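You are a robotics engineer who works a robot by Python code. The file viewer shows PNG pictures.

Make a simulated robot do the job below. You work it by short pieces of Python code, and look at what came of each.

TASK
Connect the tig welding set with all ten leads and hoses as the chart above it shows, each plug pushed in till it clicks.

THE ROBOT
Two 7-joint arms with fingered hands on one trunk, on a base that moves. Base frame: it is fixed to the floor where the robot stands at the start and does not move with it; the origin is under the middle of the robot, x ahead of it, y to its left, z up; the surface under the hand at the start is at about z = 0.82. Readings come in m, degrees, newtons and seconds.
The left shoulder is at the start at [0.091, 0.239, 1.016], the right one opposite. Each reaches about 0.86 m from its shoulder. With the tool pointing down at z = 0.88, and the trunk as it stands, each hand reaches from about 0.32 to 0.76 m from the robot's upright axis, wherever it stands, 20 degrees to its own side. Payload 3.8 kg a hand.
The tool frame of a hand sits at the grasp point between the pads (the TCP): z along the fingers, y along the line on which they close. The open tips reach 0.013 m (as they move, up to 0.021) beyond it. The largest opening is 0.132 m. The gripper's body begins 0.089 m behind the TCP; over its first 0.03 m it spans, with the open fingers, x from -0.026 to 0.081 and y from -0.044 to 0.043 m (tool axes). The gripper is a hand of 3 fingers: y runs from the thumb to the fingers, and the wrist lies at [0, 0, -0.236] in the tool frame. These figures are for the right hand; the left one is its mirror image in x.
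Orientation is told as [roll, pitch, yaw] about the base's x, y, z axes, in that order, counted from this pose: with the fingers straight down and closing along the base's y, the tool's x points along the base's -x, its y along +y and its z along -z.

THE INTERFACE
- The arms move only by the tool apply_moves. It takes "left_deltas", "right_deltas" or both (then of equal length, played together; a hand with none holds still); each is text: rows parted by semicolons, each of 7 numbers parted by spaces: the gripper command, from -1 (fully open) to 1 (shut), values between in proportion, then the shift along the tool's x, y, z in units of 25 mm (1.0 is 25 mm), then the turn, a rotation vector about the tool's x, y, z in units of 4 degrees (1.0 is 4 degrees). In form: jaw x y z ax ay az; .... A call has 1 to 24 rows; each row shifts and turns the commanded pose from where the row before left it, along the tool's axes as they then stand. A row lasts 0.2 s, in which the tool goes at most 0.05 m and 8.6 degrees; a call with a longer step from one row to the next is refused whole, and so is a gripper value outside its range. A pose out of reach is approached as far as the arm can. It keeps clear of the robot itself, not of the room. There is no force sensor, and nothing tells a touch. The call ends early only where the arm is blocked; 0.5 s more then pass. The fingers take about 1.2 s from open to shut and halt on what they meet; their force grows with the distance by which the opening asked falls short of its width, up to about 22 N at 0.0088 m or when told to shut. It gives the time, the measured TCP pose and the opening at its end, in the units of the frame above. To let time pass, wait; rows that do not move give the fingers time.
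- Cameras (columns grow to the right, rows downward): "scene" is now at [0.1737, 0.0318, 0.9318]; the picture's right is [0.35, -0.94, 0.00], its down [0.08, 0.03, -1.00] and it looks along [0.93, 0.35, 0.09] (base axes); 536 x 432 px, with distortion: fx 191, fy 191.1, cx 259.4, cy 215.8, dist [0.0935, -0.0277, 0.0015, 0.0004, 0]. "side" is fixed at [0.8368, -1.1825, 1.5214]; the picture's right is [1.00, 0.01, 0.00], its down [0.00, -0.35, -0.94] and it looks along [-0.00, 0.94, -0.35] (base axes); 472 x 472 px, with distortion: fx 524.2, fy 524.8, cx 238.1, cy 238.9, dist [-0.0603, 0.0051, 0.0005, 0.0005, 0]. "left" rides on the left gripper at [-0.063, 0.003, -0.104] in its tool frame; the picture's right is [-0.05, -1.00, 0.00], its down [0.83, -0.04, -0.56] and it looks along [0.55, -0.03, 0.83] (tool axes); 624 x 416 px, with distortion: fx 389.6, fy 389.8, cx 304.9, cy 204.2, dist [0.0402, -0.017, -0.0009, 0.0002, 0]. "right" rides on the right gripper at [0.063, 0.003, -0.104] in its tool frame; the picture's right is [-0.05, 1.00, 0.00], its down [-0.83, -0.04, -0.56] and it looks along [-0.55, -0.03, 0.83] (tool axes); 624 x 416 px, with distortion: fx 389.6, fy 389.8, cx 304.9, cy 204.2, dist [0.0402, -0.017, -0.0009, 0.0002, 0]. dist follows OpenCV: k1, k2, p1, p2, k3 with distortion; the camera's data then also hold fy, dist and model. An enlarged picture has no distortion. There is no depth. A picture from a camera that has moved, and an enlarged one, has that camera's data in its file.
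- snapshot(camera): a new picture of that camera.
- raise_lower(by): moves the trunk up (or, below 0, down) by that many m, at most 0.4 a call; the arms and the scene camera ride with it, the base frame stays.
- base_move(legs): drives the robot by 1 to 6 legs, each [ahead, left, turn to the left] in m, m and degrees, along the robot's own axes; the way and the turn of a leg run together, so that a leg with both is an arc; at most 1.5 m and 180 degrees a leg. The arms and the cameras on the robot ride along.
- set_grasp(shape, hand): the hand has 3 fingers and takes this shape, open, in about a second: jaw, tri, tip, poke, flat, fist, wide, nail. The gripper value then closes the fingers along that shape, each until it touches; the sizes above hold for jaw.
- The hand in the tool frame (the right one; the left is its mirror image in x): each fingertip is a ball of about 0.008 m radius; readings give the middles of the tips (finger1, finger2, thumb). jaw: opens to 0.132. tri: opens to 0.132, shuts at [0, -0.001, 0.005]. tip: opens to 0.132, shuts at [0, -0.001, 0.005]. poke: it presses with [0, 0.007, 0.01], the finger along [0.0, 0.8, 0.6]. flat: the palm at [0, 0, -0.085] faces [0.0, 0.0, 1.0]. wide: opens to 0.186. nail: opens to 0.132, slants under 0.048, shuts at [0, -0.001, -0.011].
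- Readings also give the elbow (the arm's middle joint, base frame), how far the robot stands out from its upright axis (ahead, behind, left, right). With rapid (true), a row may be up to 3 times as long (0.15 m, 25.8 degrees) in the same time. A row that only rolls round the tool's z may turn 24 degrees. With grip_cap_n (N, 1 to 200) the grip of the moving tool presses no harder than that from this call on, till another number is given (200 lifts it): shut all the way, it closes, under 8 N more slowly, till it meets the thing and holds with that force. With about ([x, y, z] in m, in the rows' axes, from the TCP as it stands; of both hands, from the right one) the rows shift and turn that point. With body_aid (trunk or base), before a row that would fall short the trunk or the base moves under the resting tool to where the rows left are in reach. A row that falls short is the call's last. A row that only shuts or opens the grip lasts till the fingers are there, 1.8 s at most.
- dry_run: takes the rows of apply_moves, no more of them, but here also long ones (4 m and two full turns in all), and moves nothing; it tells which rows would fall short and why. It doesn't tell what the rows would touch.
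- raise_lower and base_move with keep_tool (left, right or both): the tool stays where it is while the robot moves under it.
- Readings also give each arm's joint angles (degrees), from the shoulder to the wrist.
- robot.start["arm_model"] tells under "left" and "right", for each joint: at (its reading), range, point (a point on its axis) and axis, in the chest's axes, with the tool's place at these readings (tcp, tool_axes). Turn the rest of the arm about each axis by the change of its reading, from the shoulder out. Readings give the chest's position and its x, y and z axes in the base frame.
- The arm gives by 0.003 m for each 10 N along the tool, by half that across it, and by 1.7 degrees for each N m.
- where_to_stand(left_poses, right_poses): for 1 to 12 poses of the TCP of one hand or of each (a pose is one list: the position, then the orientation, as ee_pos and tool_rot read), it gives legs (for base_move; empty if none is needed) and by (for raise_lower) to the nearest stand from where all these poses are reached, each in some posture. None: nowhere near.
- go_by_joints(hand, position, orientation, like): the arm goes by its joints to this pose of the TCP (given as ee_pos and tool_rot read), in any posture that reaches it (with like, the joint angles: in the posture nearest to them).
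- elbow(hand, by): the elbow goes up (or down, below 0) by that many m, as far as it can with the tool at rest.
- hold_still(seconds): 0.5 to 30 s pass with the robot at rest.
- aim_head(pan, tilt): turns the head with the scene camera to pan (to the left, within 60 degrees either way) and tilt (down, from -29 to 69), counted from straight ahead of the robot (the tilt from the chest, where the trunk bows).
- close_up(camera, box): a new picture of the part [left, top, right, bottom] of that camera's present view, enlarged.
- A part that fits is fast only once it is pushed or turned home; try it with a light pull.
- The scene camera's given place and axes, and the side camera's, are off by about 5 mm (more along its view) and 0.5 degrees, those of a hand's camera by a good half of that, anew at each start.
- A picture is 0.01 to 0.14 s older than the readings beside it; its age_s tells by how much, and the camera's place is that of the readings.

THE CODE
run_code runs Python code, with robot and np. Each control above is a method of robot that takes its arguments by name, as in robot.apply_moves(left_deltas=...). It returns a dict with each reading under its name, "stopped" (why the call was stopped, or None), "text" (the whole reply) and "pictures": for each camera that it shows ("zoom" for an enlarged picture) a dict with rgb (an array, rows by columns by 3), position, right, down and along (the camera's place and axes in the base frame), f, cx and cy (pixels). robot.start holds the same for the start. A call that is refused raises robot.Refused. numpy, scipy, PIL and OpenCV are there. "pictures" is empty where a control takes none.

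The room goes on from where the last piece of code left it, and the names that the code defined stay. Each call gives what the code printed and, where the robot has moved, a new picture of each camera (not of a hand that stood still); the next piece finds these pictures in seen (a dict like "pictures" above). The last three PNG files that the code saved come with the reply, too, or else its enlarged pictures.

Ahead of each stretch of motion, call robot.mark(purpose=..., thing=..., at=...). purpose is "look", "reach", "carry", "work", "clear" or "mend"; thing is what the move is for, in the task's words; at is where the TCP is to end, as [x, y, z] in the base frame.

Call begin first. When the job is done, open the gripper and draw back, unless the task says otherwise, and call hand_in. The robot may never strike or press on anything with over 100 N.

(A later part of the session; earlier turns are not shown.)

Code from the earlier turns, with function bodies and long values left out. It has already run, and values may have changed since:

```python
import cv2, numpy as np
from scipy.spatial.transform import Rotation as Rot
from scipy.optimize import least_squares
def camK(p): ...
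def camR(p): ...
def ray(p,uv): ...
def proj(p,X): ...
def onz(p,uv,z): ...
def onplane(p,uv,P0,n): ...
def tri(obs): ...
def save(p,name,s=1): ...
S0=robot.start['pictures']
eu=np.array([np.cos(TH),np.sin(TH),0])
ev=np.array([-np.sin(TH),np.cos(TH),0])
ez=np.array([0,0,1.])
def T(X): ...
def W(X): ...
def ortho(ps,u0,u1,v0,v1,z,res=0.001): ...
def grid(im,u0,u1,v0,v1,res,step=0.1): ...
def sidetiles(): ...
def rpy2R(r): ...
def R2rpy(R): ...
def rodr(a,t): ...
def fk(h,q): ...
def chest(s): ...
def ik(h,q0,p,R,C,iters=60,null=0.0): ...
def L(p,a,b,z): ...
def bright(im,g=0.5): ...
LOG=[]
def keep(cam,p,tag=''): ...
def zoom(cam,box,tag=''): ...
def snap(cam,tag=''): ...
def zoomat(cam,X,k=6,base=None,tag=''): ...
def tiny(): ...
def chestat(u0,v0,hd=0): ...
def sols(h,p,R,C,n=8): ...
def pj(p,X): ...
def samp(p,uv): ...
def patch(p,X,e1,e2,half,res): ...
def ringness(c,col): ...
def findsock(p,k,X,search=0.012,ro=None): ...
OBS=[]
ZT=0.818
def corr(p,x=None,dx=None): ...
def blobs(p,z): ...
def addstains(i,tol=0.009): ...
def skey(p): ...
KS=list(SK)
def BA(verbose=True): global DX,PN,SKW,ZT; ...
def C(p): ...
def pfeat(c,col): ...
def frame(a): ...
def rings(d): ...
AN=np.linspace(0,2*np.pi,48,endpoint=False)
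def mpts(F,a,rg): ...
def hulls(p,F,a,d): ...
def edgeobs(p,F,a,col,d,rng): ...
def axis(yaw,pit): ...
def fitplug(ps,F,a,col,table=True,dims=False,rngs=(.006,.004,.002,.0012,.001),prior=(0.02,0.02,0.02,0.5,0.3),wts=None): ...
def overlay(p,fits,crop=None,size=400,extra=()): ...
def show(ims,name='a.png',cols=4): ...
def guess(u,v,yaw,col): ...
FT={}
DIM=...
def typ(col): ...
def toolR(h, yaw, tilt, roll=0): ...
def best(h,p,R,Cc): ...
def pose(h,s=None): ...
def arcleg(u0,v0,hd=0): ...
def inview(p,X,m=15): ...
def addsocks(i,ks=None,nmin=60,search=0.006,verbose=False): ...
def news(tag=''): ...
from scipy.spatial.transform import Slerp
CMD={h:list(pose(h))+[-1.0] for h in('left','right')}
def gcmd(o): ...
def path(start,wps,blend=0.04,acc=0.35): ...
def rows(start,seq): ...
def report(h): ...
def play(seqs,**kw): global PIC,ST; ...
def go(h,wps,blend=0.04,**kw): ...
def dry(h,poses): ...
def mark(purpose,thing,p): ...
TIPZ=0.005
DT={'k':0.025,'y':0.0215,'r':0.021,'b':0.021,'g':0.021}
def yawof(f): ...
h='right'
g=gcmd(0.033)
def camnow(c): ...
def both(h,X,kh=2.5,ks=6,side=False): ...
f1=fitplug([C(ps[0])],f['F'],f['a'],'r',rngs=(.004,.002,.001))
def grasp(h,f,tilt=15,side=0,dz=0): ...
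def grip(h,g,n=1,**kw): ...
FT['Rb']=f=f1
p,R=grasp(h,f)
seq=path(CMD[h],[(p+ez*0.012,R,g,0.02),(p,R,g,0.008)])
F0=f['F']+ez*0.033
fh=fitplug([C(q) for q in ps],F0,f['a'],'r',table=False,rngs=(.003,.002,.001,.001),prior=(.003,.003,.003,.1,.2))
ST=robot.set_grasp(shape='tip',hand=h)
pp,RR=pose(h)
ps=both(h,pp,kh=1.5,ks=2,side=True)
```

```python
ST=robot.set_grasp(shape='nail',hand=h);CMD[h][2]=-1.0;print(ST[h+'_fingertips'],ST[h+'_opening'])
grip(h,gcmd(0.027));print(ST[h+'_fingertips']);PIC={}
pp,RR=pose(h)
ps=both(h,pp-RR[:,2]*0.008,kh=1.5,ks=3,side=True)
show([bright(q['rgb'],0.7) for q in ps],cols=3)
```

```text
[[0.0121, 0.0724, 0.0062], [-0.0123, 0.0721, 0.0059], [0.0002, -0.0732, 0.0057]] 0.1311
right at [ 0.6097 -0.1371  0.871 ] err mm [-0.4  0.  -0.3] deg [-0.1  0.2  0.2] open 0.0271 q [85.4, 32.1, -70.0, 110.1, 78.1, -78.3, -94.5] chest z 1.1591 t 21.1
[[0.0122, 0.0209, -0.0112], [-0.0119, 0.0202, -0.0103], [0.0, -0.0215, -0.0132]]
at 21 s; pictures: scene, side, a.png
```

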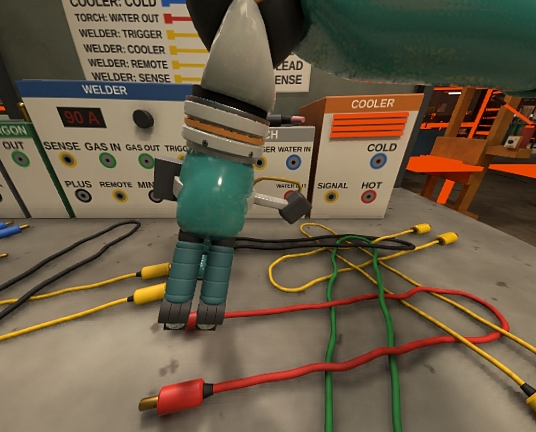

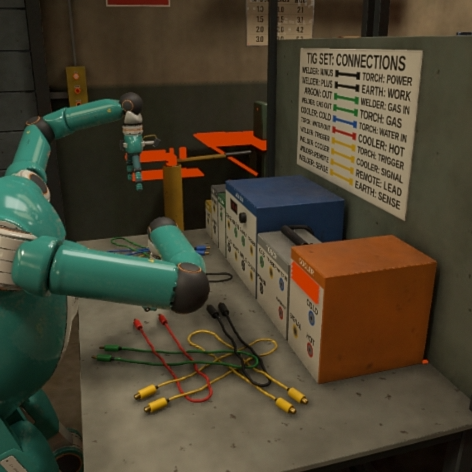

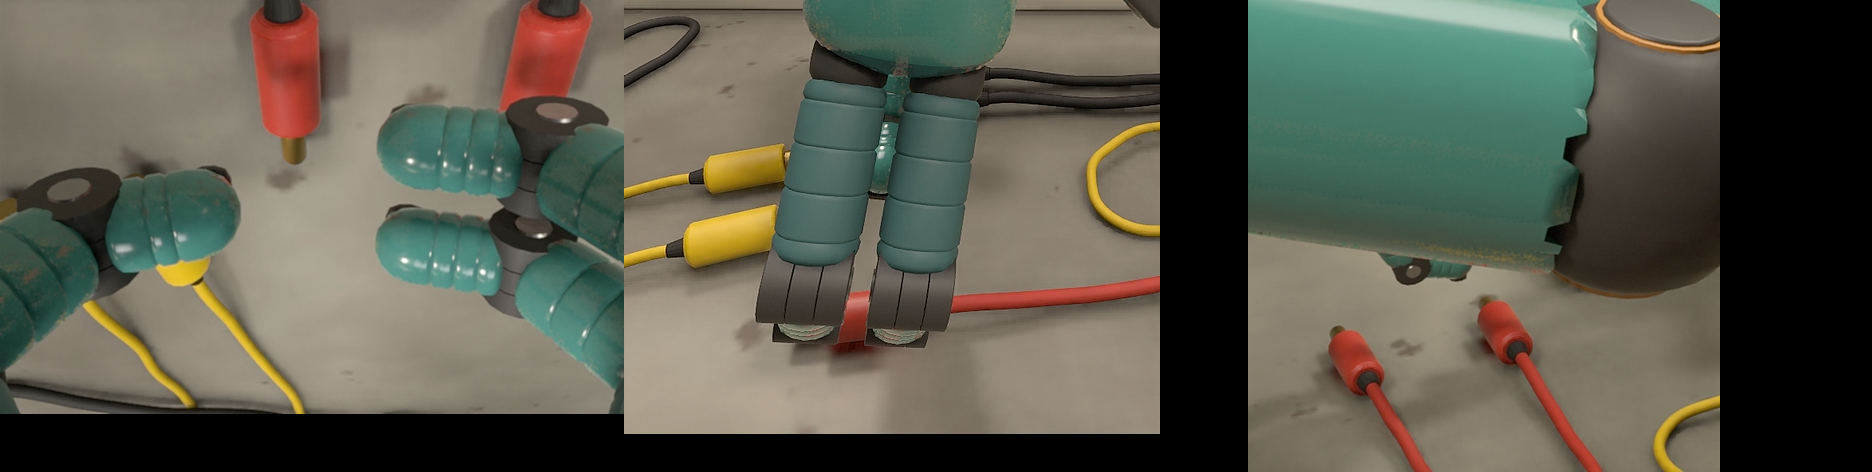

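```python
def intool(p,uv,x):
    st=p['st'];pp,RR=pose(p['cam'],st);X=onplane(C(p),uv,pp+RR[:,0]*x,RR[:,0]);return (RR.T@(X-pp)*1000).round(1)
full=[p for p in LOG if p['cam']=='right' and 'dist' in p]
for p in full: print(p['st']['time_s'],p['st']['right_shape'],p['st']['right_opening'],p['st']['right_fingertips'])
byt={p['st']['time_s']:p for p in full}
for t,pts in((10.4,[((450,127),.0215),((557,187),.023),((180,183),.0095),((55,255),.011)]),(12.6,[((419,128),.0215),((523,185),.023),((208,180),.0095),((90,245),.011)]),(17.7,[((441,128),.0215),((549,186),.023),((188,184),.0095),((64,253),.011)])):
    print(t,[intool(byt[t],uv,x) for uv,x in pts])
print('nail',intool(ps[0],(556,113),.0215),intool(ps[0],(69,189),.0095))
zs=[p for p in LOG if p['cam']=='side' and 'dist' not in p][-3:]
ims=[]
for q in zs:
    pp,RR=pose('right',q['st']);ex=[]
    for t in q['st']['right_fingertips']:
        c=pp+RR@t;v=c-C(q)['position'];e1,e2=frame(v/np.linalg.norm(v));ex.append(c+0.008*(np.cos(AN)[:,None]*e1+np.sin(AN)[:,None]*e2))
    ims.append(overlay(C(q),[dict(F=pp+RR@[0,0.025,0],a=ez*0+eu*1e-3+ev*1e-3,d=dict(r=1e-4,L=1e-3,rp=1e-4,Lp=1e-3))],size=500,crop=0.035,extra=ex))
show(ims)
```

```text
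0.0 jaw 0.132 [[0.0118, 0.0735, 0.0048], [-0.0115, 0.0746, 0.0053], [0.0004, -0.0752, 0.0043]]
2.8 jaw 0.132 [[0.0118, 0.0735, 0.0048], [-0.0115, 0.0746, 0.0053], [0.0004, -0.0752, 0.0043]]
6.6 jaw 0.132 [[0.0118, 0.0735, 0.0048], [-0.0115, 0.0746, 0.0053], [0.0004, -0.0752, 0.0043]]
10.4 jaw 0.0322 [[0.0124, 0.0238, 0.005], [-0.012, 0.0243, 0.0056], [0.0002, -0.0249, 0.0038]]
12.6 jaw 0.0131 [[0.012, 0.0159, 0.0045], [-0.0118, 0.013, 0.0063], [0.0002, -0.0172, 0.0042]]
14.1 jaw 0.0002 [[0.0114, 0.0055, 0.0048], [-0.0118, 0.0042, 0.0054], [0.0006, -0.0078, 0.0028]]
17.7 tip 0.0279 [[0.0111, 0.0211, 0.0055], [-0.0124, 0.0213, 0.0043], [0.0001, -0.0227, 0.0041]]
21.1 nail 0.0271 [[0.0122, 0.0209, -0.0112], [-0.0119, 0.0202, -0.0103], [0.0, -0.0215, -0.0132]]
10.4 [array([ 21.5,  37.3, -12.8]), array([ 23. ,  46.2, -45.5]), array([  9.5, -34.9, -13.9]), array([ 11. , -52.6, -44.3])]
12.6 [array([21.5, 30.5, -8.2]), array([ 23. ,  41.8, -41. ]), array([  9.5, -27.7,  -9. ]), array([ 11. , -47.3, -38.1])]
17.7 [array([ 21.5,  36.3, -10.6]), array([ 23. ,  46.6, -43.4]), array([  9.5, -32.8, -12.6]), array([ 11. , -51.6, -42.4])]
nail [ 21.5  41.1 -18.7] [  9.5 -44.2 -15.3]
at 21 s; pictures: a.png
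```

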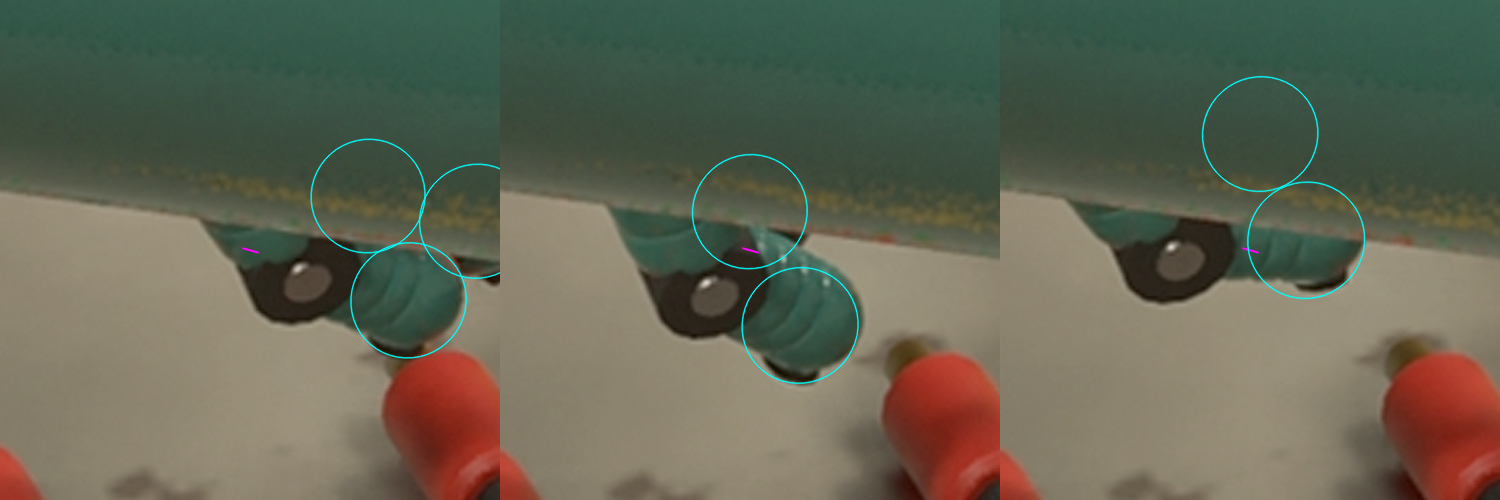

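```python
def grasp(h,f,tilt=12,roll=4,side=0,low=0.0078,tips=None):
    tips=np.array(tips if tips is not None else ST[h+'_fingertips'])
    R=toolR(h,yawof(f),tilt,-roll if h=='right' else roll)
    mid=(tips[:2].mean(0)+tips[2])/2
    p=f['F']-f['a']*DT[f['col']]+np.cross(ez,f['a'])*side-R@mid
    p[2]=ZT+low-(tips@R.T)[:,2].min()
    return p,R
def tipsrel(h,f):
    pp,RR=pose(h);e1=np.cross(ez,f['a'])
    print(' tips (back, left, up) mm',[((np.array([-f['a'],e1,ez])@(pp+RR@t-f['F']))*1000).round(1).tolist() for t in ST[h+'_fingertips']],'tool',ST[h+'_fingertips'])
f=FT['Rb'];q=zoomat(h,f['F']-f['a']*0.015,2.5,PIC[h])
FT['Rb']=f=fitplug([C(q)],f['F'],f['a'],'r',rngs=(.004,.002,.001));print(f['x'][:3],yawof(f),f['n'])
p,R=grasp(h,f);g=CMD[h][2]
mark('mend','red hose',p)
go(h,[(p+ez*0.014,R,g,0.02),(p,R,g,0.008)]);tipsrel(h,f)
grip(h,1.0,grip_cap_n=6);tipsrel(h,f);PIC={}
ps=both(h,f['F']-f['a']*0.015,kh=2,ks=3,side=True)
show([overlay(C(q),[f],size=450,crop=0.045) for q in ps])
```

```text
[ 0.6124 -0.1167  0.8282] 97.7558764233073 [63]
right at [ 0.6137 -0.1335  0.8187] err mm [0.1 1.6 0.7] deg [ 0.2 -0.2 -0.2] open 0.0265 q [83.1, 28.0, -74.6, 101.9, 77.5, -76.5, -97.5] chest z 1.1596 t 22.4
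 tips (back, left, up) mm [[30.8, 21.8, 0.0], [7.1, 22.4, 5.7], [19.6, -23.2, 0.9]] tool [[0.012, 0.0213, -0.0109], [-0.0123, 0.0224, -0.0114], [0.0001, -0.0235, -0.0123]]
right at [ 0.6137 -0.1338  0.8184] err mm [0.1 1.3 0.4] deg [ 0.1 -0.2 -0.3] open 0.0161 q [83.1, 28.1, -74.6, 101.9, 77.5, -76.6, -97.4] chest z 1.1596 t 23.1
 tips (back, left, up) mm [[31.6, 15.5, -0.7], [7.3, 14.5, 4.4], [20.3, -16.8, 0.7]] tool [[0.0125, 0.015, -0.011], [-0.0123, 0.0144, -0.011], [0.0005, -0.0171, -0.0121]]
at 23 s; pictures: scene, right, side, a.png
```

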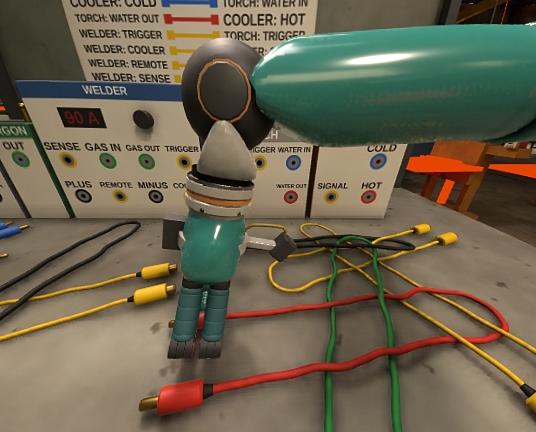

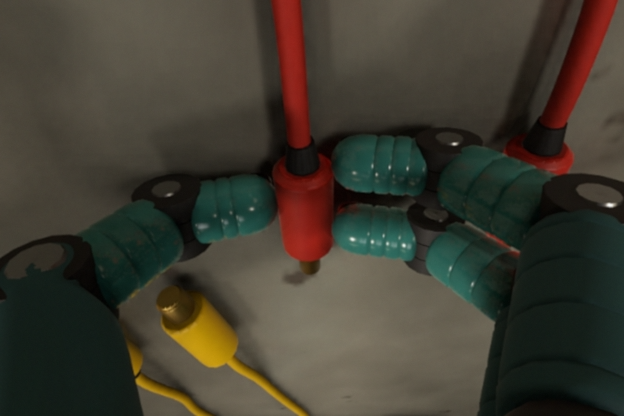

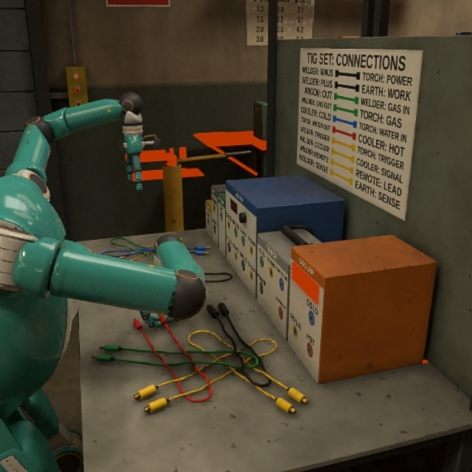

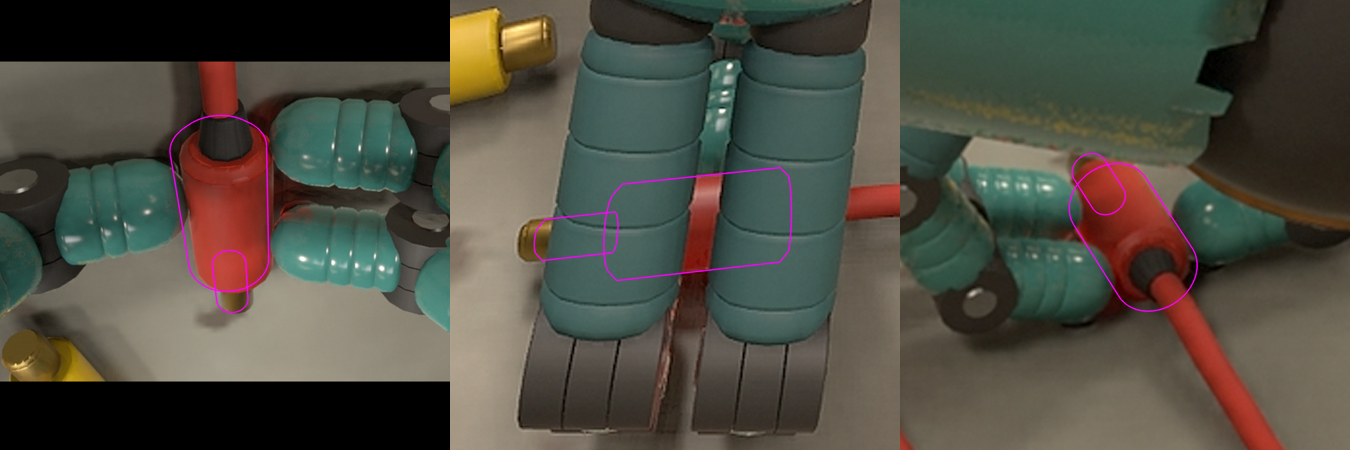

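```python
mark('carry','red hose',SKW['C_HOT']-eu*0.022)
go(h,[(p+ez*0.03,R,1.0,0.008)])
print(ST[h+'_fingertips']);PIC={}
pp,RR=pose(h);F0=f['F']+ez*0.029+f['a']*0.002
ps=both(h,F0-f['a']*0.015,kh=2.5,ks=3,side=True)
fh=fitplug([C(q) for q in ps],F0,f['a'],'r',table=False,rngs=(.003,.002,.001,.001),prior=(.003,.003,.003,.1,.2))
print('in tool',RR.T@(fh['F']-pp),RR.T@fh['a'],np.degrees(fh['x'][3:5]),fh['n'],fh['sd']);tipsrel(h,fh)
show([overlay(C(q),[fh],size=450,crop=0.04) for q in ps])
```

```text
right at [ 0.6124 -0.1336  0.8479] err mm [-1.2  1.5 -0.1] deg [ 0.2 -0.2 -0.2] open 0.0123 q [85.4, 29.1, -72.3, 103.9, 80.2, -78.9, -96.3] chest z 1.1596 t 24.4
[[0.0115, 0.0144, -0.0111], [-0.0113, 0.0129, -0.0111], [0.0002, -0.0157, -0.0116]]
in tool [-0.0208 -0.0016 -0.0058] [-0.9693 -0.0064  0.2458] [97.3517 -2.1197] [30, 4, 13] [0.0002 0.0004 0.0004 0.0095 0.0135]
 tips (back, left, up) mm [[32.7, 15.9, -0.6], [10.6, 14.2, 4.1], [21.7, -14.2, 0.3]] tool [[0.0115, 0.0144, -0.0111], [-0.0113, 0.0129, -0.0111], [0.0002, -0.0157, -0.0116]]
at 24 s; pictures: scene, right, side, a.png
```

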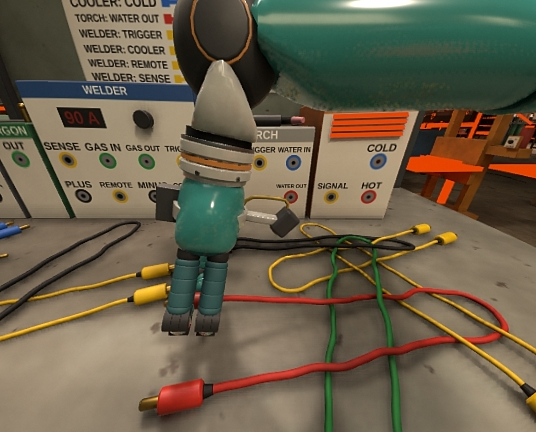

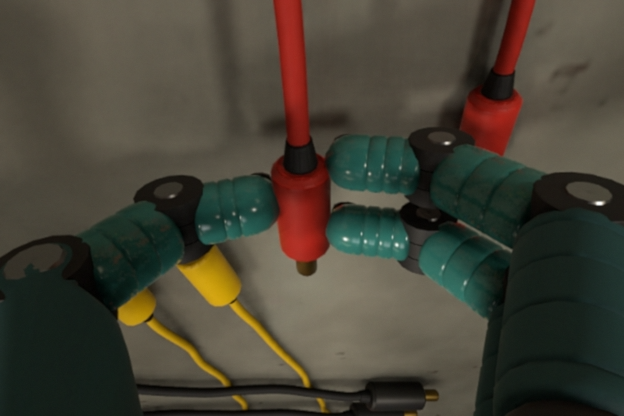

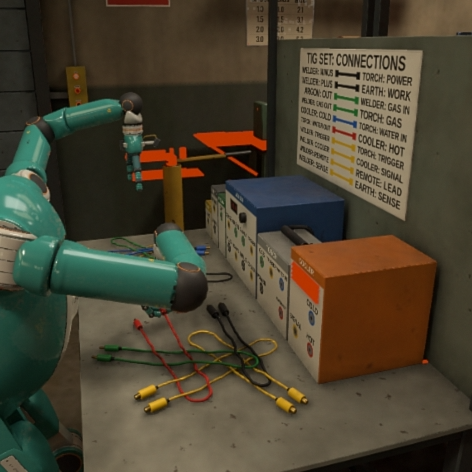

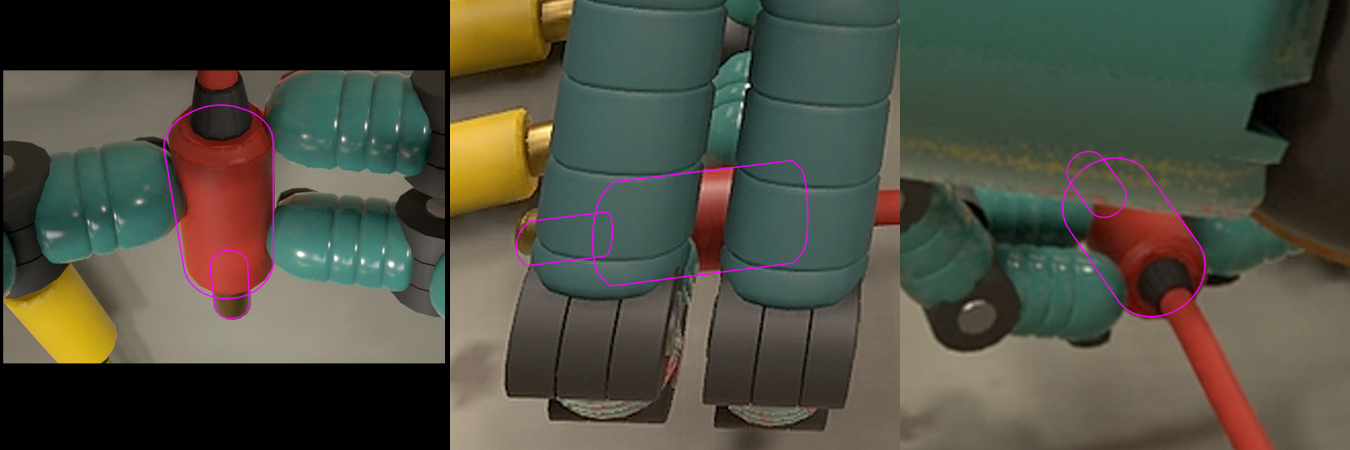

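```python
def align(a,b):
    c=np.cross(a,b);s=np.linalg.norm(c)
    return np.eye(3) if s<1e-9 else rodr(c/s,np.arctan2(s,a@b))
def toolfor(h,IH,Ft,roll=0,a=None,Rn=None):
    a=eu if a is None else a
    Rn=toolR(h,0,12,roll) if Rn is None else Rn
    R=align(Rn@IH[1],a)@Rn;return Ft-R@IH[0],R
IH=(RR.T@(fh['F']-pp),RR.T@fh['a']);col='r';sk='C_HOT'
def standoff(col,gap=0.008): return DIM[col]['Lp']+gap
p1,R1=toolfor(h,IH,SKW[sk]-eu*standoff(col,0.010))
mid=0.5*(CMD[h][0]+p1)-eu*0.02;mid[2]=0.90
Rm=Slerp([0,1],Rot.from_matrix([CMD[h][1],R1]))(0.55).as_matrix()
go(h,[(mid,Rm,1.0,0.035),(p1-eu*0.035,R1,1.0,0.035),(p1,R1,1.0,0.012)],blend=0.08)
print(ST[h+'_fingertips']);PIC={}
def measure(h,sk,col,IH,side=True,rngs=(.003,.002,.001,.001)):
    pp,RR=pose(h);F0=pp+RR@IH[0];a0=RR@IH[1];X=0.5*(F0+SKW[sk])-eu*0.005
    ps=both(h,X,kh=2.2,ks=6,side=side);pcs=[];
    for q in ps:
        qc=C(q);r=findsock(qc,sk,SKW[sk],0.004) if inview(qc,SKW[sk]) else None
        if r and r['n']>=40:
            o,v=ray(qc,r['uv']);d=SKW[sk]-o;d-=v*(v@d);qc['position']=qc['position']+d
            print(' ',q['cam'],'socket shift',(T(d)*1000).round(1),r['n'])
            if r['n']>=70: OBS.append(([i for i,x in enumerate(LOG) if x is q][0],sk,r['uv']))
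        else: print(' ',q['cam'],'no socket',r and r['n'])
        pcs.append(qc)
    fh=fitplug(pcs,F0,a0,col,table=False,rngs=rngs,prior=(.003,.003,.003,.1,.15))
    tip=fh['F']+fh['a']*fh['d']['Lp']
    print('tip-socket',(T(tip-SKW[sk])*1000).round(1),'face',(T(fh['F']-SKW[sk])*1000).round(1),'yaw,pitch',np.degrees(fh['x'][3:5]).round(1),fh['n'],'sd',(fh['sd'][:3]*1000).round(1),np.degrees(fh['sd'][3:]).round(1))
    IH2=(RR.T@(fh['F']-pp),RR.T@fh['a']);print('in tool',IH2[0],IH2[1],'was',IH[0],IH[1])
    ex=[SKW[sk]+r*(np.cos(AN)[:,None]*ev+np.sin(AN)[:,None]*ez) for r in(0.0165,DIM[col]['rp']+0.0006)]
    show([overlay(q,[fh],size=480,crop=0.042,extra=ex) for q in pcs])
    return fh,IH2,pcs
fh,IH2,pcs=measure(h,sk,col,IH)
```

```text
right at [ 0.8515 -0.4534  0.8682] err mm [-0.9 -0.1 -1.1] deg [0.2 0.1 0.1] open 0.0122 q [77.2, 58.0, -61.3, 85.2, 72.1, -76.7, -46.3] chest z 1.1595 t 28.2
[[0.0115, 0.0144, -0.0111], [-0.0122, 0.0118, -0.0112], [0.0002, -0.0157, -0.0116]]
  right socket shift [ 0.5 -0.2  0.9] 109
  scene no socket 38
  side socket shift [-0.1  0.1  0.1] 133
tip-socket [-7.9 -7.4  3.5] face [-21.5  -3.6   1.4] yaw,pitch [-15.5   8.4] [41, 29, 32] sd [0.3 0.1 0.1] [0.4 0.5]
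in tool [-0.0249 -0.0052 -0.0074] [-0.9583 -0.2715  0.0892] was [-0.0208 -0.0016 -0.0058] [-0.9693 -0.0064  0.2458]
at 28 s; pictures: scene, right, side, a.png
```

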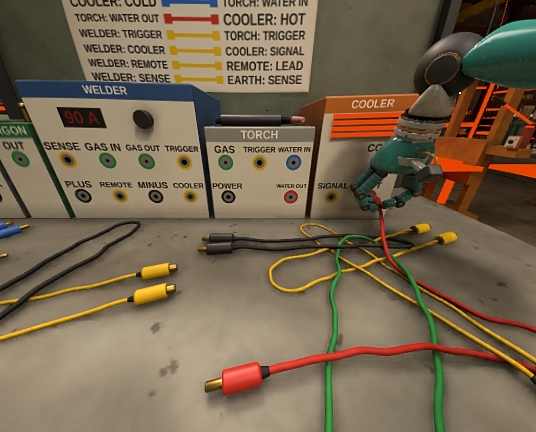

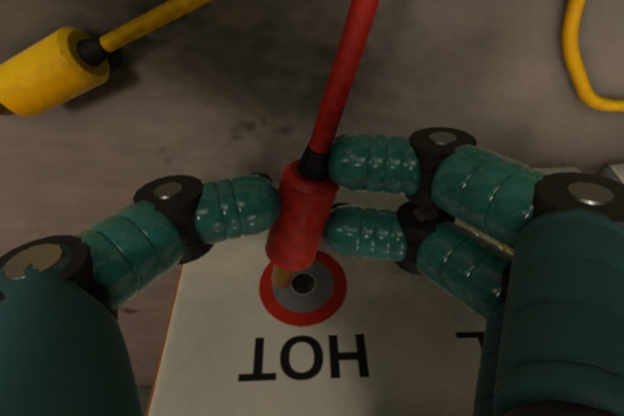

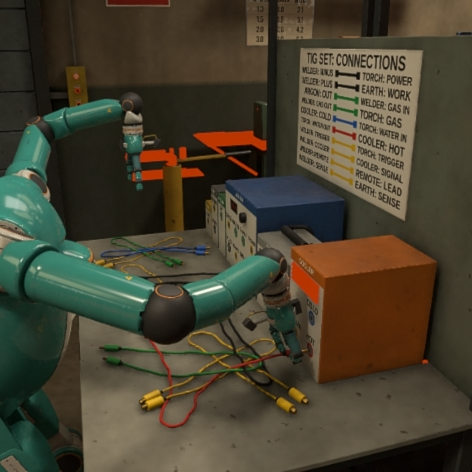

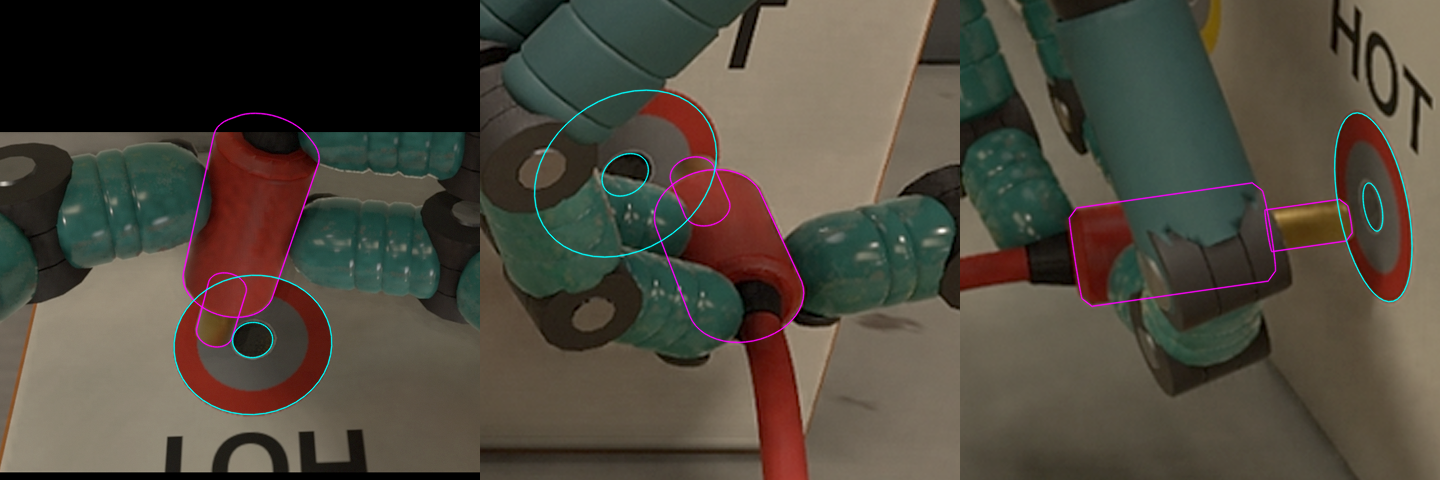

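```python
def corrected(h,fh,sk,gap,frac=1.0):
    """commanded pose that puts the pin tip gap in front of the hole, axis along the panel normal"""
    pc,Rc=CMD[h][:2];pp,RR=pose(h)
    dR=Rot.from_rotvec(frac*Rot.from_matrix(align(fh['a'],eu)).as_rotvec()).as_matrix()
    tip=fh['F']+fh['a']*fh['d']['Lp'];tgt=SKW[sk]-eu*gap
    return pc+(tgt-tip)+(dR@(pp-tip)-(pp-tip)),dR@Rc
IH=IH2
p2,R2=corrected(h,fh,sk,0.004)
mark('work','red hose',p2)
go(h,[(p2,R2,1.0,0.006)]);print(ST[h+'_fingertips']);PIC={}
def both(h,X,kh=2.5,ks=6,side=False):
    ps=[zoomat(h,X,kh,camnow(h)),zoomat('scene',X,ks,camnow('scene'))]
    if side: ps.append(zoomat('side',X,6,S0['side']))
    return ps
fh,IH2,pcs=measure(h,sk,col,IH)
```

```text
right at [ 0.8544 -0.4548  0.8702] err mm [ 1.   1.2 -1.2] deg [0.3 0.3 0.1] open 0.0122 q [80.3, 54.1, -61.2, 72.7, 81.4, -82.2, -70.8] chest z 1.1595 t 29.5
[[0.0115, 0.0144, -0.0111], [-0.0122, 0.0118, -0.0112], [0.0002, -0.0157, -0.0116]]
  right socket shift [1.1 0.2 1.3] 117
  scene no socket 26
  side no socket 32
tip-socket [-1.8 -1.2  0.9] face [-16.1  -0.8   0.6] yaw,pitch [-1.3  1.3] [41, 22, 31] sd [0.4 0.1 0.2] [0.4 0.7]
in tool [-0.0247 -0.0073 -0.0083] [-0.9547 -0.2911  0.0624] was [-0.0249 -0.0052 -0.0074] [-0.9583 -0.2715  0.0892]
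at 30 s; pictures: scene, right, side, a.png
```

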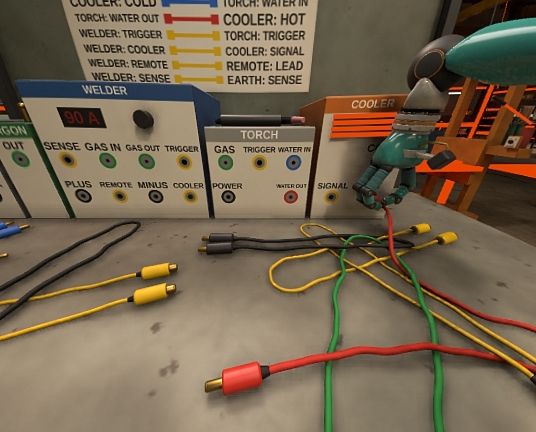

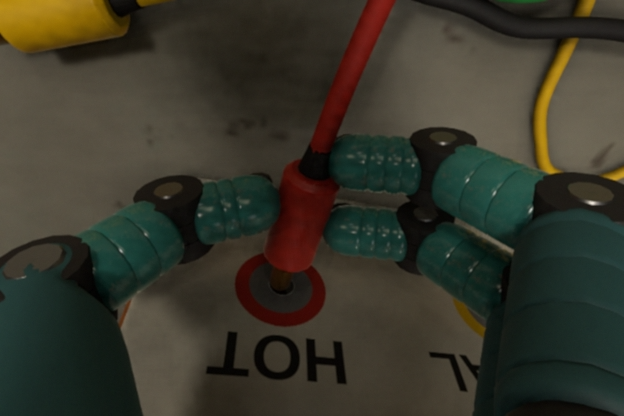

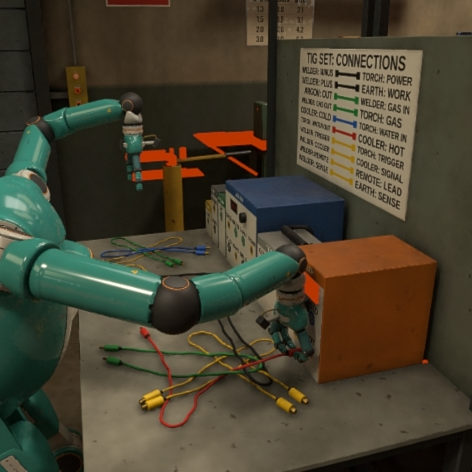

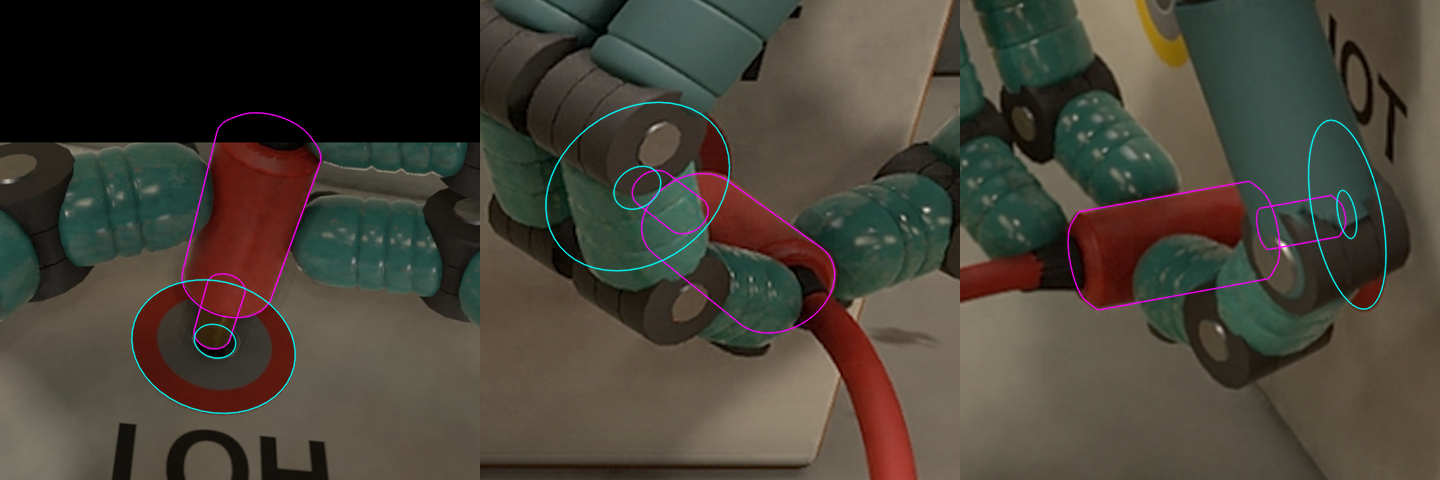

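```python
def regscene(sk,n=3,verbose=False):
    base=camnow('scene');got=[];
    for k in sorted(KS,key=lambda k:np.linalg.norm(SKW[k]-SKW[sk])):
        if not inview(corr(base),SKW[k],20): continue
        q=zoomat('scene',SKW[k],6,base);r=findsock(corr(q),k,SKW[k],0.004);LOG.pop()
        if r and r['n']>=110: got.append((k,q,r['uv']))
        if len(got)>=n: break
    def f(x): return np.r_[np.concatenate([(pj(corr(q,dx=x),SKW[k])-uv)/0.4 for k,q,uv in got]),x/np.r_[[.0007]*3,[.002]*3]]
    s=least_squares(f,np.zeros(6),x_scale=.001)
    if verbose: print(' scene reg',[g[0] for g in got],(s.x[:3]*1000).round(1),np.degrees(s.x[3:]).round(2),np.abs(s.fun[:-6]).max().round(1))
    DX[skey(base)]=s.x
    return s.x
def measure(h,sk,col,IH,side=True,rngs=(.003,.002,.001,.001),use=None,prior=(.003,.003,.003,.1,.15),F0=None,a0=None,reg=True):
    pp,RR=pose(h)
    if F0 is None: F0=pp+RR@IH[0];a0=RR@IH[1]
    X=F0-a0*0.008;regscene(sk,verbose=False)
    ps=both(h,X,kh=2.0,ks=6,side=side);pcs=[];msg=''
    for q in ps:
        qc=C(q);r=findsock(qc,sk,SKW[sk],0.003) if inview(qc,SKW[sk]) else None
        if r and r['n']>=45 and reg:
            o,v=ray(qc,r['uv']);d=SKW[sk]-o;d-=v*(v@d);qc['position']=qc['position']+d
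            msg+=' %s shift %s n%d r%s;'%(q['cam'],(T(d)*1000).round(1),r['n'],(r['r']*1000).round(2))
            if r['n']>=80 and q['cam']==h: OBS.append(([i for i,x in enumerate(LOG) if x is q][0],sk,r['uv']))
        pcs.append(qc)
    print(msg)
    fh=fitplug([pcs[i] for i in (use or range(len(pcs)))],F0,a0,col,table=False,rngs=rngs,prior=prior)
    tip=fh['F']+fh['a']*fh['d']['Lp']
    print('tip-socket',(T(tip-SKW[sk])*1000).round(1),'face',(T(fh['F']-SKW[sk])*1000).round(1),'yaw,pitch',np.degrees(fh['x'][3:5]).round(1),fh['n'],'sd',(fh['sd'][:3]*1000).round(1),np.degrees(fh['sd'][3:]).round(1))
    IH2=(RR.T@(fh['F']-pp),RR.T@fh['a']);print('in tool',IH2[0],IH2[1],'was',IH[0],IH[1])
    ex=[SKW[sk]+r*(np.cos(AN)[:,None]*ev+np.sin(AN)[:,None]*ez) for r in(0.0165,DIM[col]['rp']+0.0006)]
    show([overlay(q,[fh],size=440,crop=0.04,extra=ex) for q in pcs])
    return fh,IH2,pcs
regscene(sk,verbose=True)
fh,IH2,pcs=measure(h,sk,col,IH)
for use in([0,1],[0,2],[1,2],[0]):
    f1=fitplug([pcs[i] for i in use],fh['F'],fh['a'],col,table=False,rngs=(.002,.001,.001),prior=(.003,.003,.003,.1,.15));print(use,(T(f1['F']+f1['a']*f1['d']['Lp']-SKW[sk])*1000).round(1),np.degrees(f1['x'][3:5]).round(1),f1['n'])
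show([bright(q['rgb'],0.6) for q in pcs],'b.png')
```

```text
scene reg ['C_SIGNAL', 'T_WOUT', 'T_WIN'] [-0.1  0.1  0.1] [-0.02 -0.   -0.01] 0.6
 right shift [1.1 0.2 1.3] n116 r[16.69 11.7 ];
tip-socket [-1.7 -1.2  0.8] face [-16.   -0.8   0.5] yaw,pitch [-1.6  1.4] [48, 22, 32] sd [0.3 0.1 0.2] [0.4 0.6]
in tool [-0.0248 -0.0072 -0.0082] [-0.9529 -0.2971  0.0603] was [-0.0249 -0.0052 -0.0074] [-0.9583 -0.2715  0.0892]
[0, 1] [-1.9 -1.2  1. ] [-1.7  1.7] [48, 22]
[0, 2] [-1.4 -1.1  0.6] [-1.7  1.3] [47, 28]
[1, 2] [-1.9 -1.5  0.8] [-2.   1.4] [21, 30]
[0] [ 0.2 -0.7 -0.5] [-1.7  2.6] [55]
at 30 s; pictures: a.png, b.png
```

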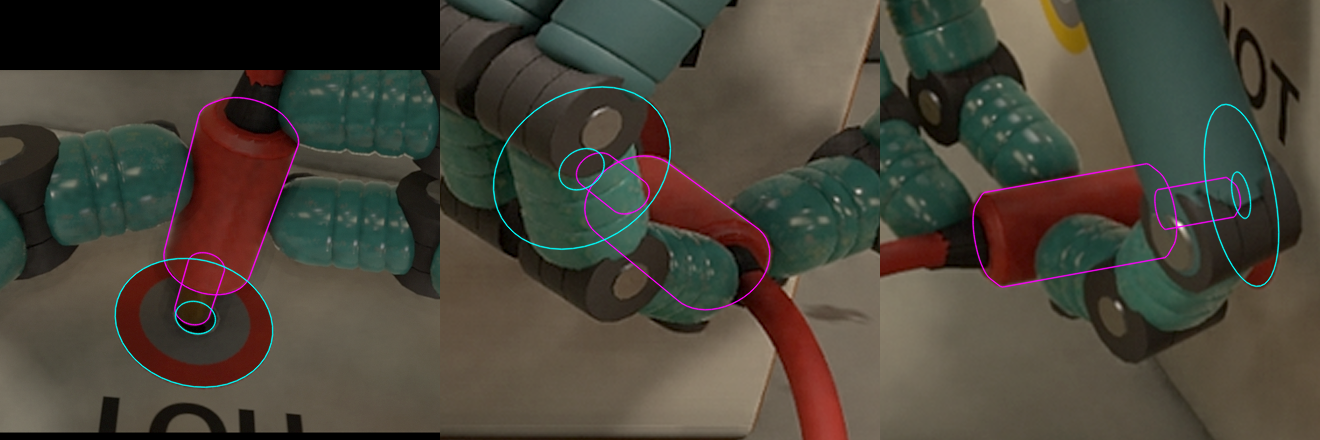

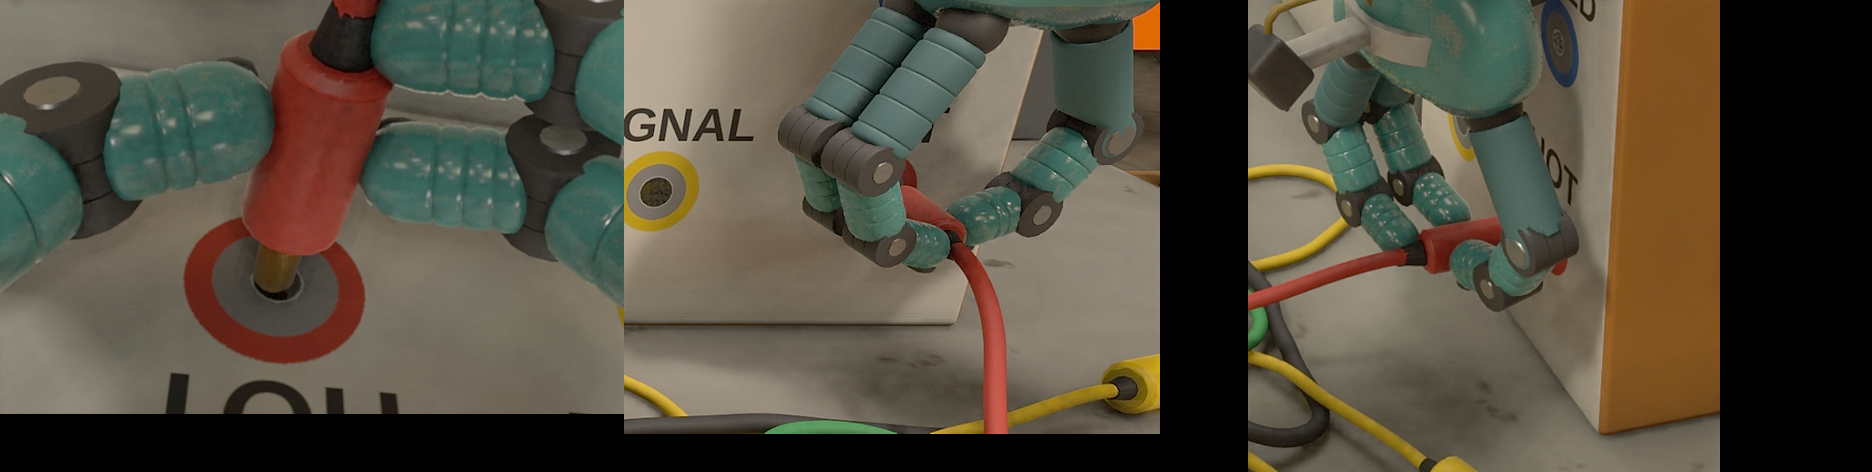

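```python
IH=IH2
p2,R2=corrected(h,fh,sk,0.0015,frac=0)
mark('work','red hose',p2+eu*0.009)
go(h,[(p2,R2,1.0,0.002),(p2+eu*0.009,R2,1.0,0.003)],blend=0.0005);print(ST[h+'_fingertips']);PIC={}
fh,IH2,pcs=measure(h,sk,col,IH)
```

```text
right at [ 0.8616 -0.4537  0.8686] err mm [-1.   1.2 -2. ] deg [ 0.2  0.1 -0. ] open 0.012 q [81.0, 52.5, -61.3, 69.7, 81.2, -82.3, -72.1] chest z 1.1594 t 30.8
[[0.0125, 0.0138, -0.0093], [-0.0122, 0.0118, -0.0112], [0.0002, -0.0157, -0.0116]]
 right shift [0.8 0.1 0.9] n109 r[16.53 11.58];
tip-socket [ 5.2  0.2 -0.7] face [-9.1  0.6 -0.8] yaw,pitch [-1.9  0.6] [39, 19, 32] sd [0.4 0.2 0.3] [0.6 0.8]
in tool [-0.0247 -0.0069 -0.0083] [-0.9505 -0.3003  0.0794] was [-0.0248 -0.0072 -0.0082] [-0.9529 -0.2971  0.0603]
at 31 s; pictures: scene, right, side, a.png
```

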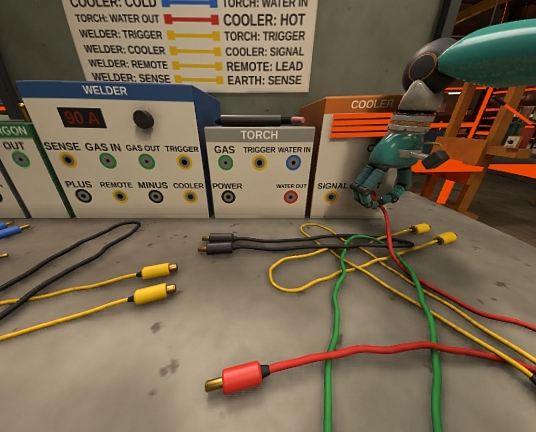

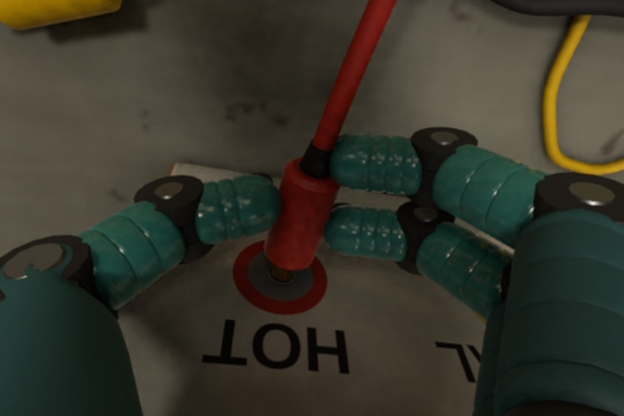

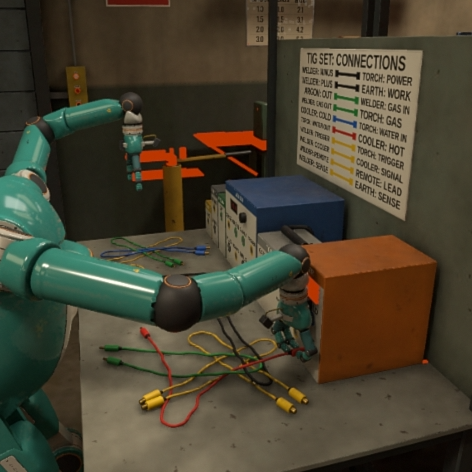

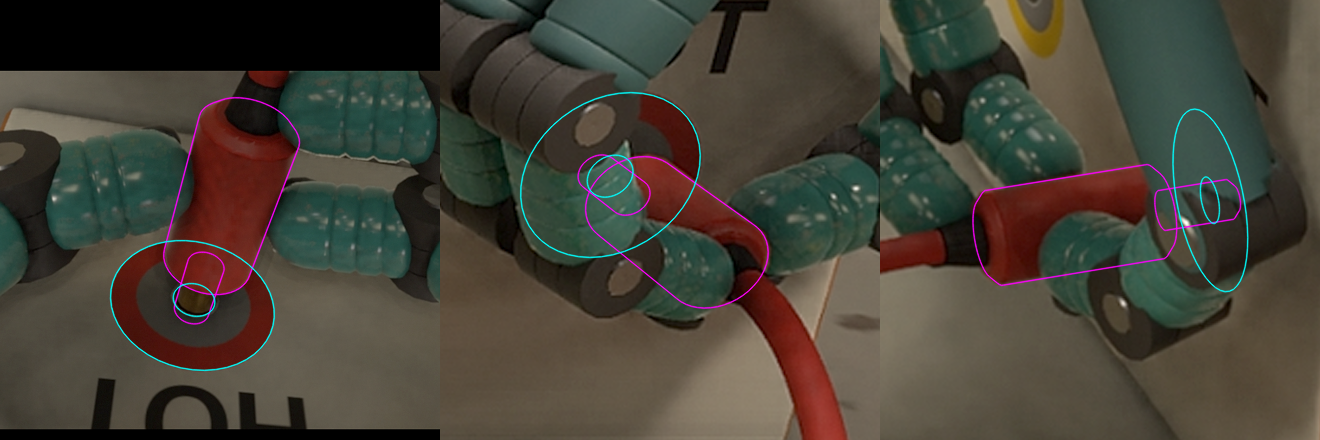

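```python
def handpts(h,shape='nail'):
    P={'f_joint':[[-.0215,.037,-.016],[-.0215,.047,-.016]],'f_mid':[[-.023,.058,-.045],[-.023,.04,-.045]],'f_tip':[[-.020,.013,-.011 if shape=='nail' else .005]],
       't_mid':[[-.011,-.068,-.045]],'t_joint':[[-.0095,-.047,-.014]],'palm':[[-.026,.03,-.089],[-.026,-.03,-.089],[-.015,-.044,-.089],[-.015,.044,-.089]],
       'ring':[[.033*np.cos(a),.033*np.sin(a),-.145] for a in AN],'block':[[-.047,.012,-.1],[-.047,-.012,-.1]]}
    return {k:np.array(v)*([1,1,1] if h=='right' else [-1,1,1]) for k,v in P.items()}
def room(h,p,R,shape='nail'):
    return {k:round(float((T(SKW['W_MINUS'])[0]-T(p+v@R.T)[:,0].max())*1000),1) for k,v in handpts(h,shape).items()}
print(room(h,*pose(h)))
q=zoomat('side',pose(h)[0]+ez*0.08,5,S0['side']);save(bright(q['rgb'],0.6),'a.png',1.6)
```

```text
{'f_joint': 24.4, 'f_mid': 26.4, 'f_tip': 18.9, 't_mid': 8.9, 't_joint': 13.1, 'palm': 8.7, 'ring': 13.9, 'block': -5.6}
at 31 s; pictures: a.png
```

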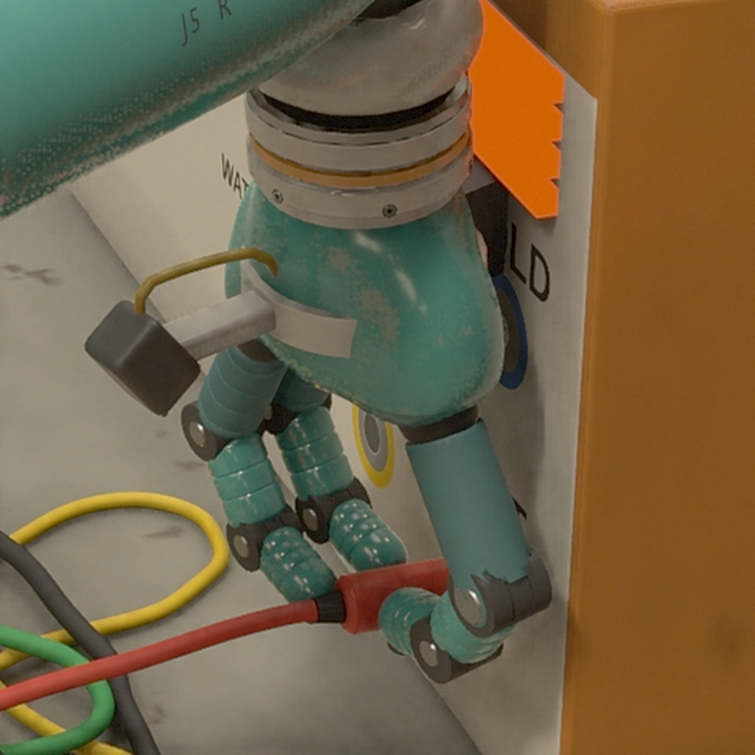

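```python
def turnabout(p,R,c,rv): 
    D=Rot.from_rotvec(np.radians(rv)).as_matrix();return c+D@(p-c),D@R
pc,Rc=CMD[h][:2];c=fh['F']-fh['a']*0.017+(pc-pose(h)[0])
pa,Ra=turnabout(pc,Rc,c,-ev*3.5-ez*1);pa=pa+eu*0.004+ez*0.0005
pb,Rb=turnabout(pc,Rc,c,-ev*10-ez*6);pb=pb+eu*0.006+ez*0.0007
print(room(h,pa,Ra),room(h,pb,Rb))
mark('work','red hose',pb)
go(h,[(pa,Ra,1.0,0.002),(pb,Rb,1.0,0.002)],blend=0.001);print(ST[h+'_fingertips']);PIC={}
fh,IH2,pcs=measure(h,sk,col,IH2,F0=fh['F']+eu*0.005,a0=eu)
```

```text
{'f_joint': 19.3, 'f_mid': 23.1, 'f_tip': 13.9, 't_mid': 7.1, 't_joint': 9.1, 'palm': 9.2, 'ring': 17.7, 'block': -4.6} {'f_joint': 14.7, 'f_mid': 21.6, 'f_tip': 10.8, 't_mid': 14.9, 't_joint': 11.5, 'palm': 18.8, 'ring': 31.7, 'block': 4.8}
right at [ 0.8683 -0.453   0.8695] err mm [-2.3  1.2 -0.6] deg [0.3 0.2 0.3] open 0.0119 q [78.5, 57.5, -62.7, 81.4, 73.9, -73.5, -58.4] chest z 1.1593 t 32.1
[[0.0124, 0.0141, -0.0117], [-0.0122, 0.0118, -0.0112], [-0.0003, -0.0158, -0.0135]]
 right shift [0.8 0.8 1.3] n89 r[16.62 11.6 ];
tip-socket [8.6 0.1 0.1] face [-5.7  0.8 -0.5] yaw,pitch [-2.7  2.5] [34, 23, 23] sd [0.4 0.2 0.3] [0.6 0.9]
in tool [-0.0229 -0.0048 -0.0041] [-0.9505 -0.2203  0.219 ] was [-0.0247 -0.0069 -0.0083] [-0.9505 -0.3003  0.0794]
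at 32 s; pictures: scene, right, side, a.png
```

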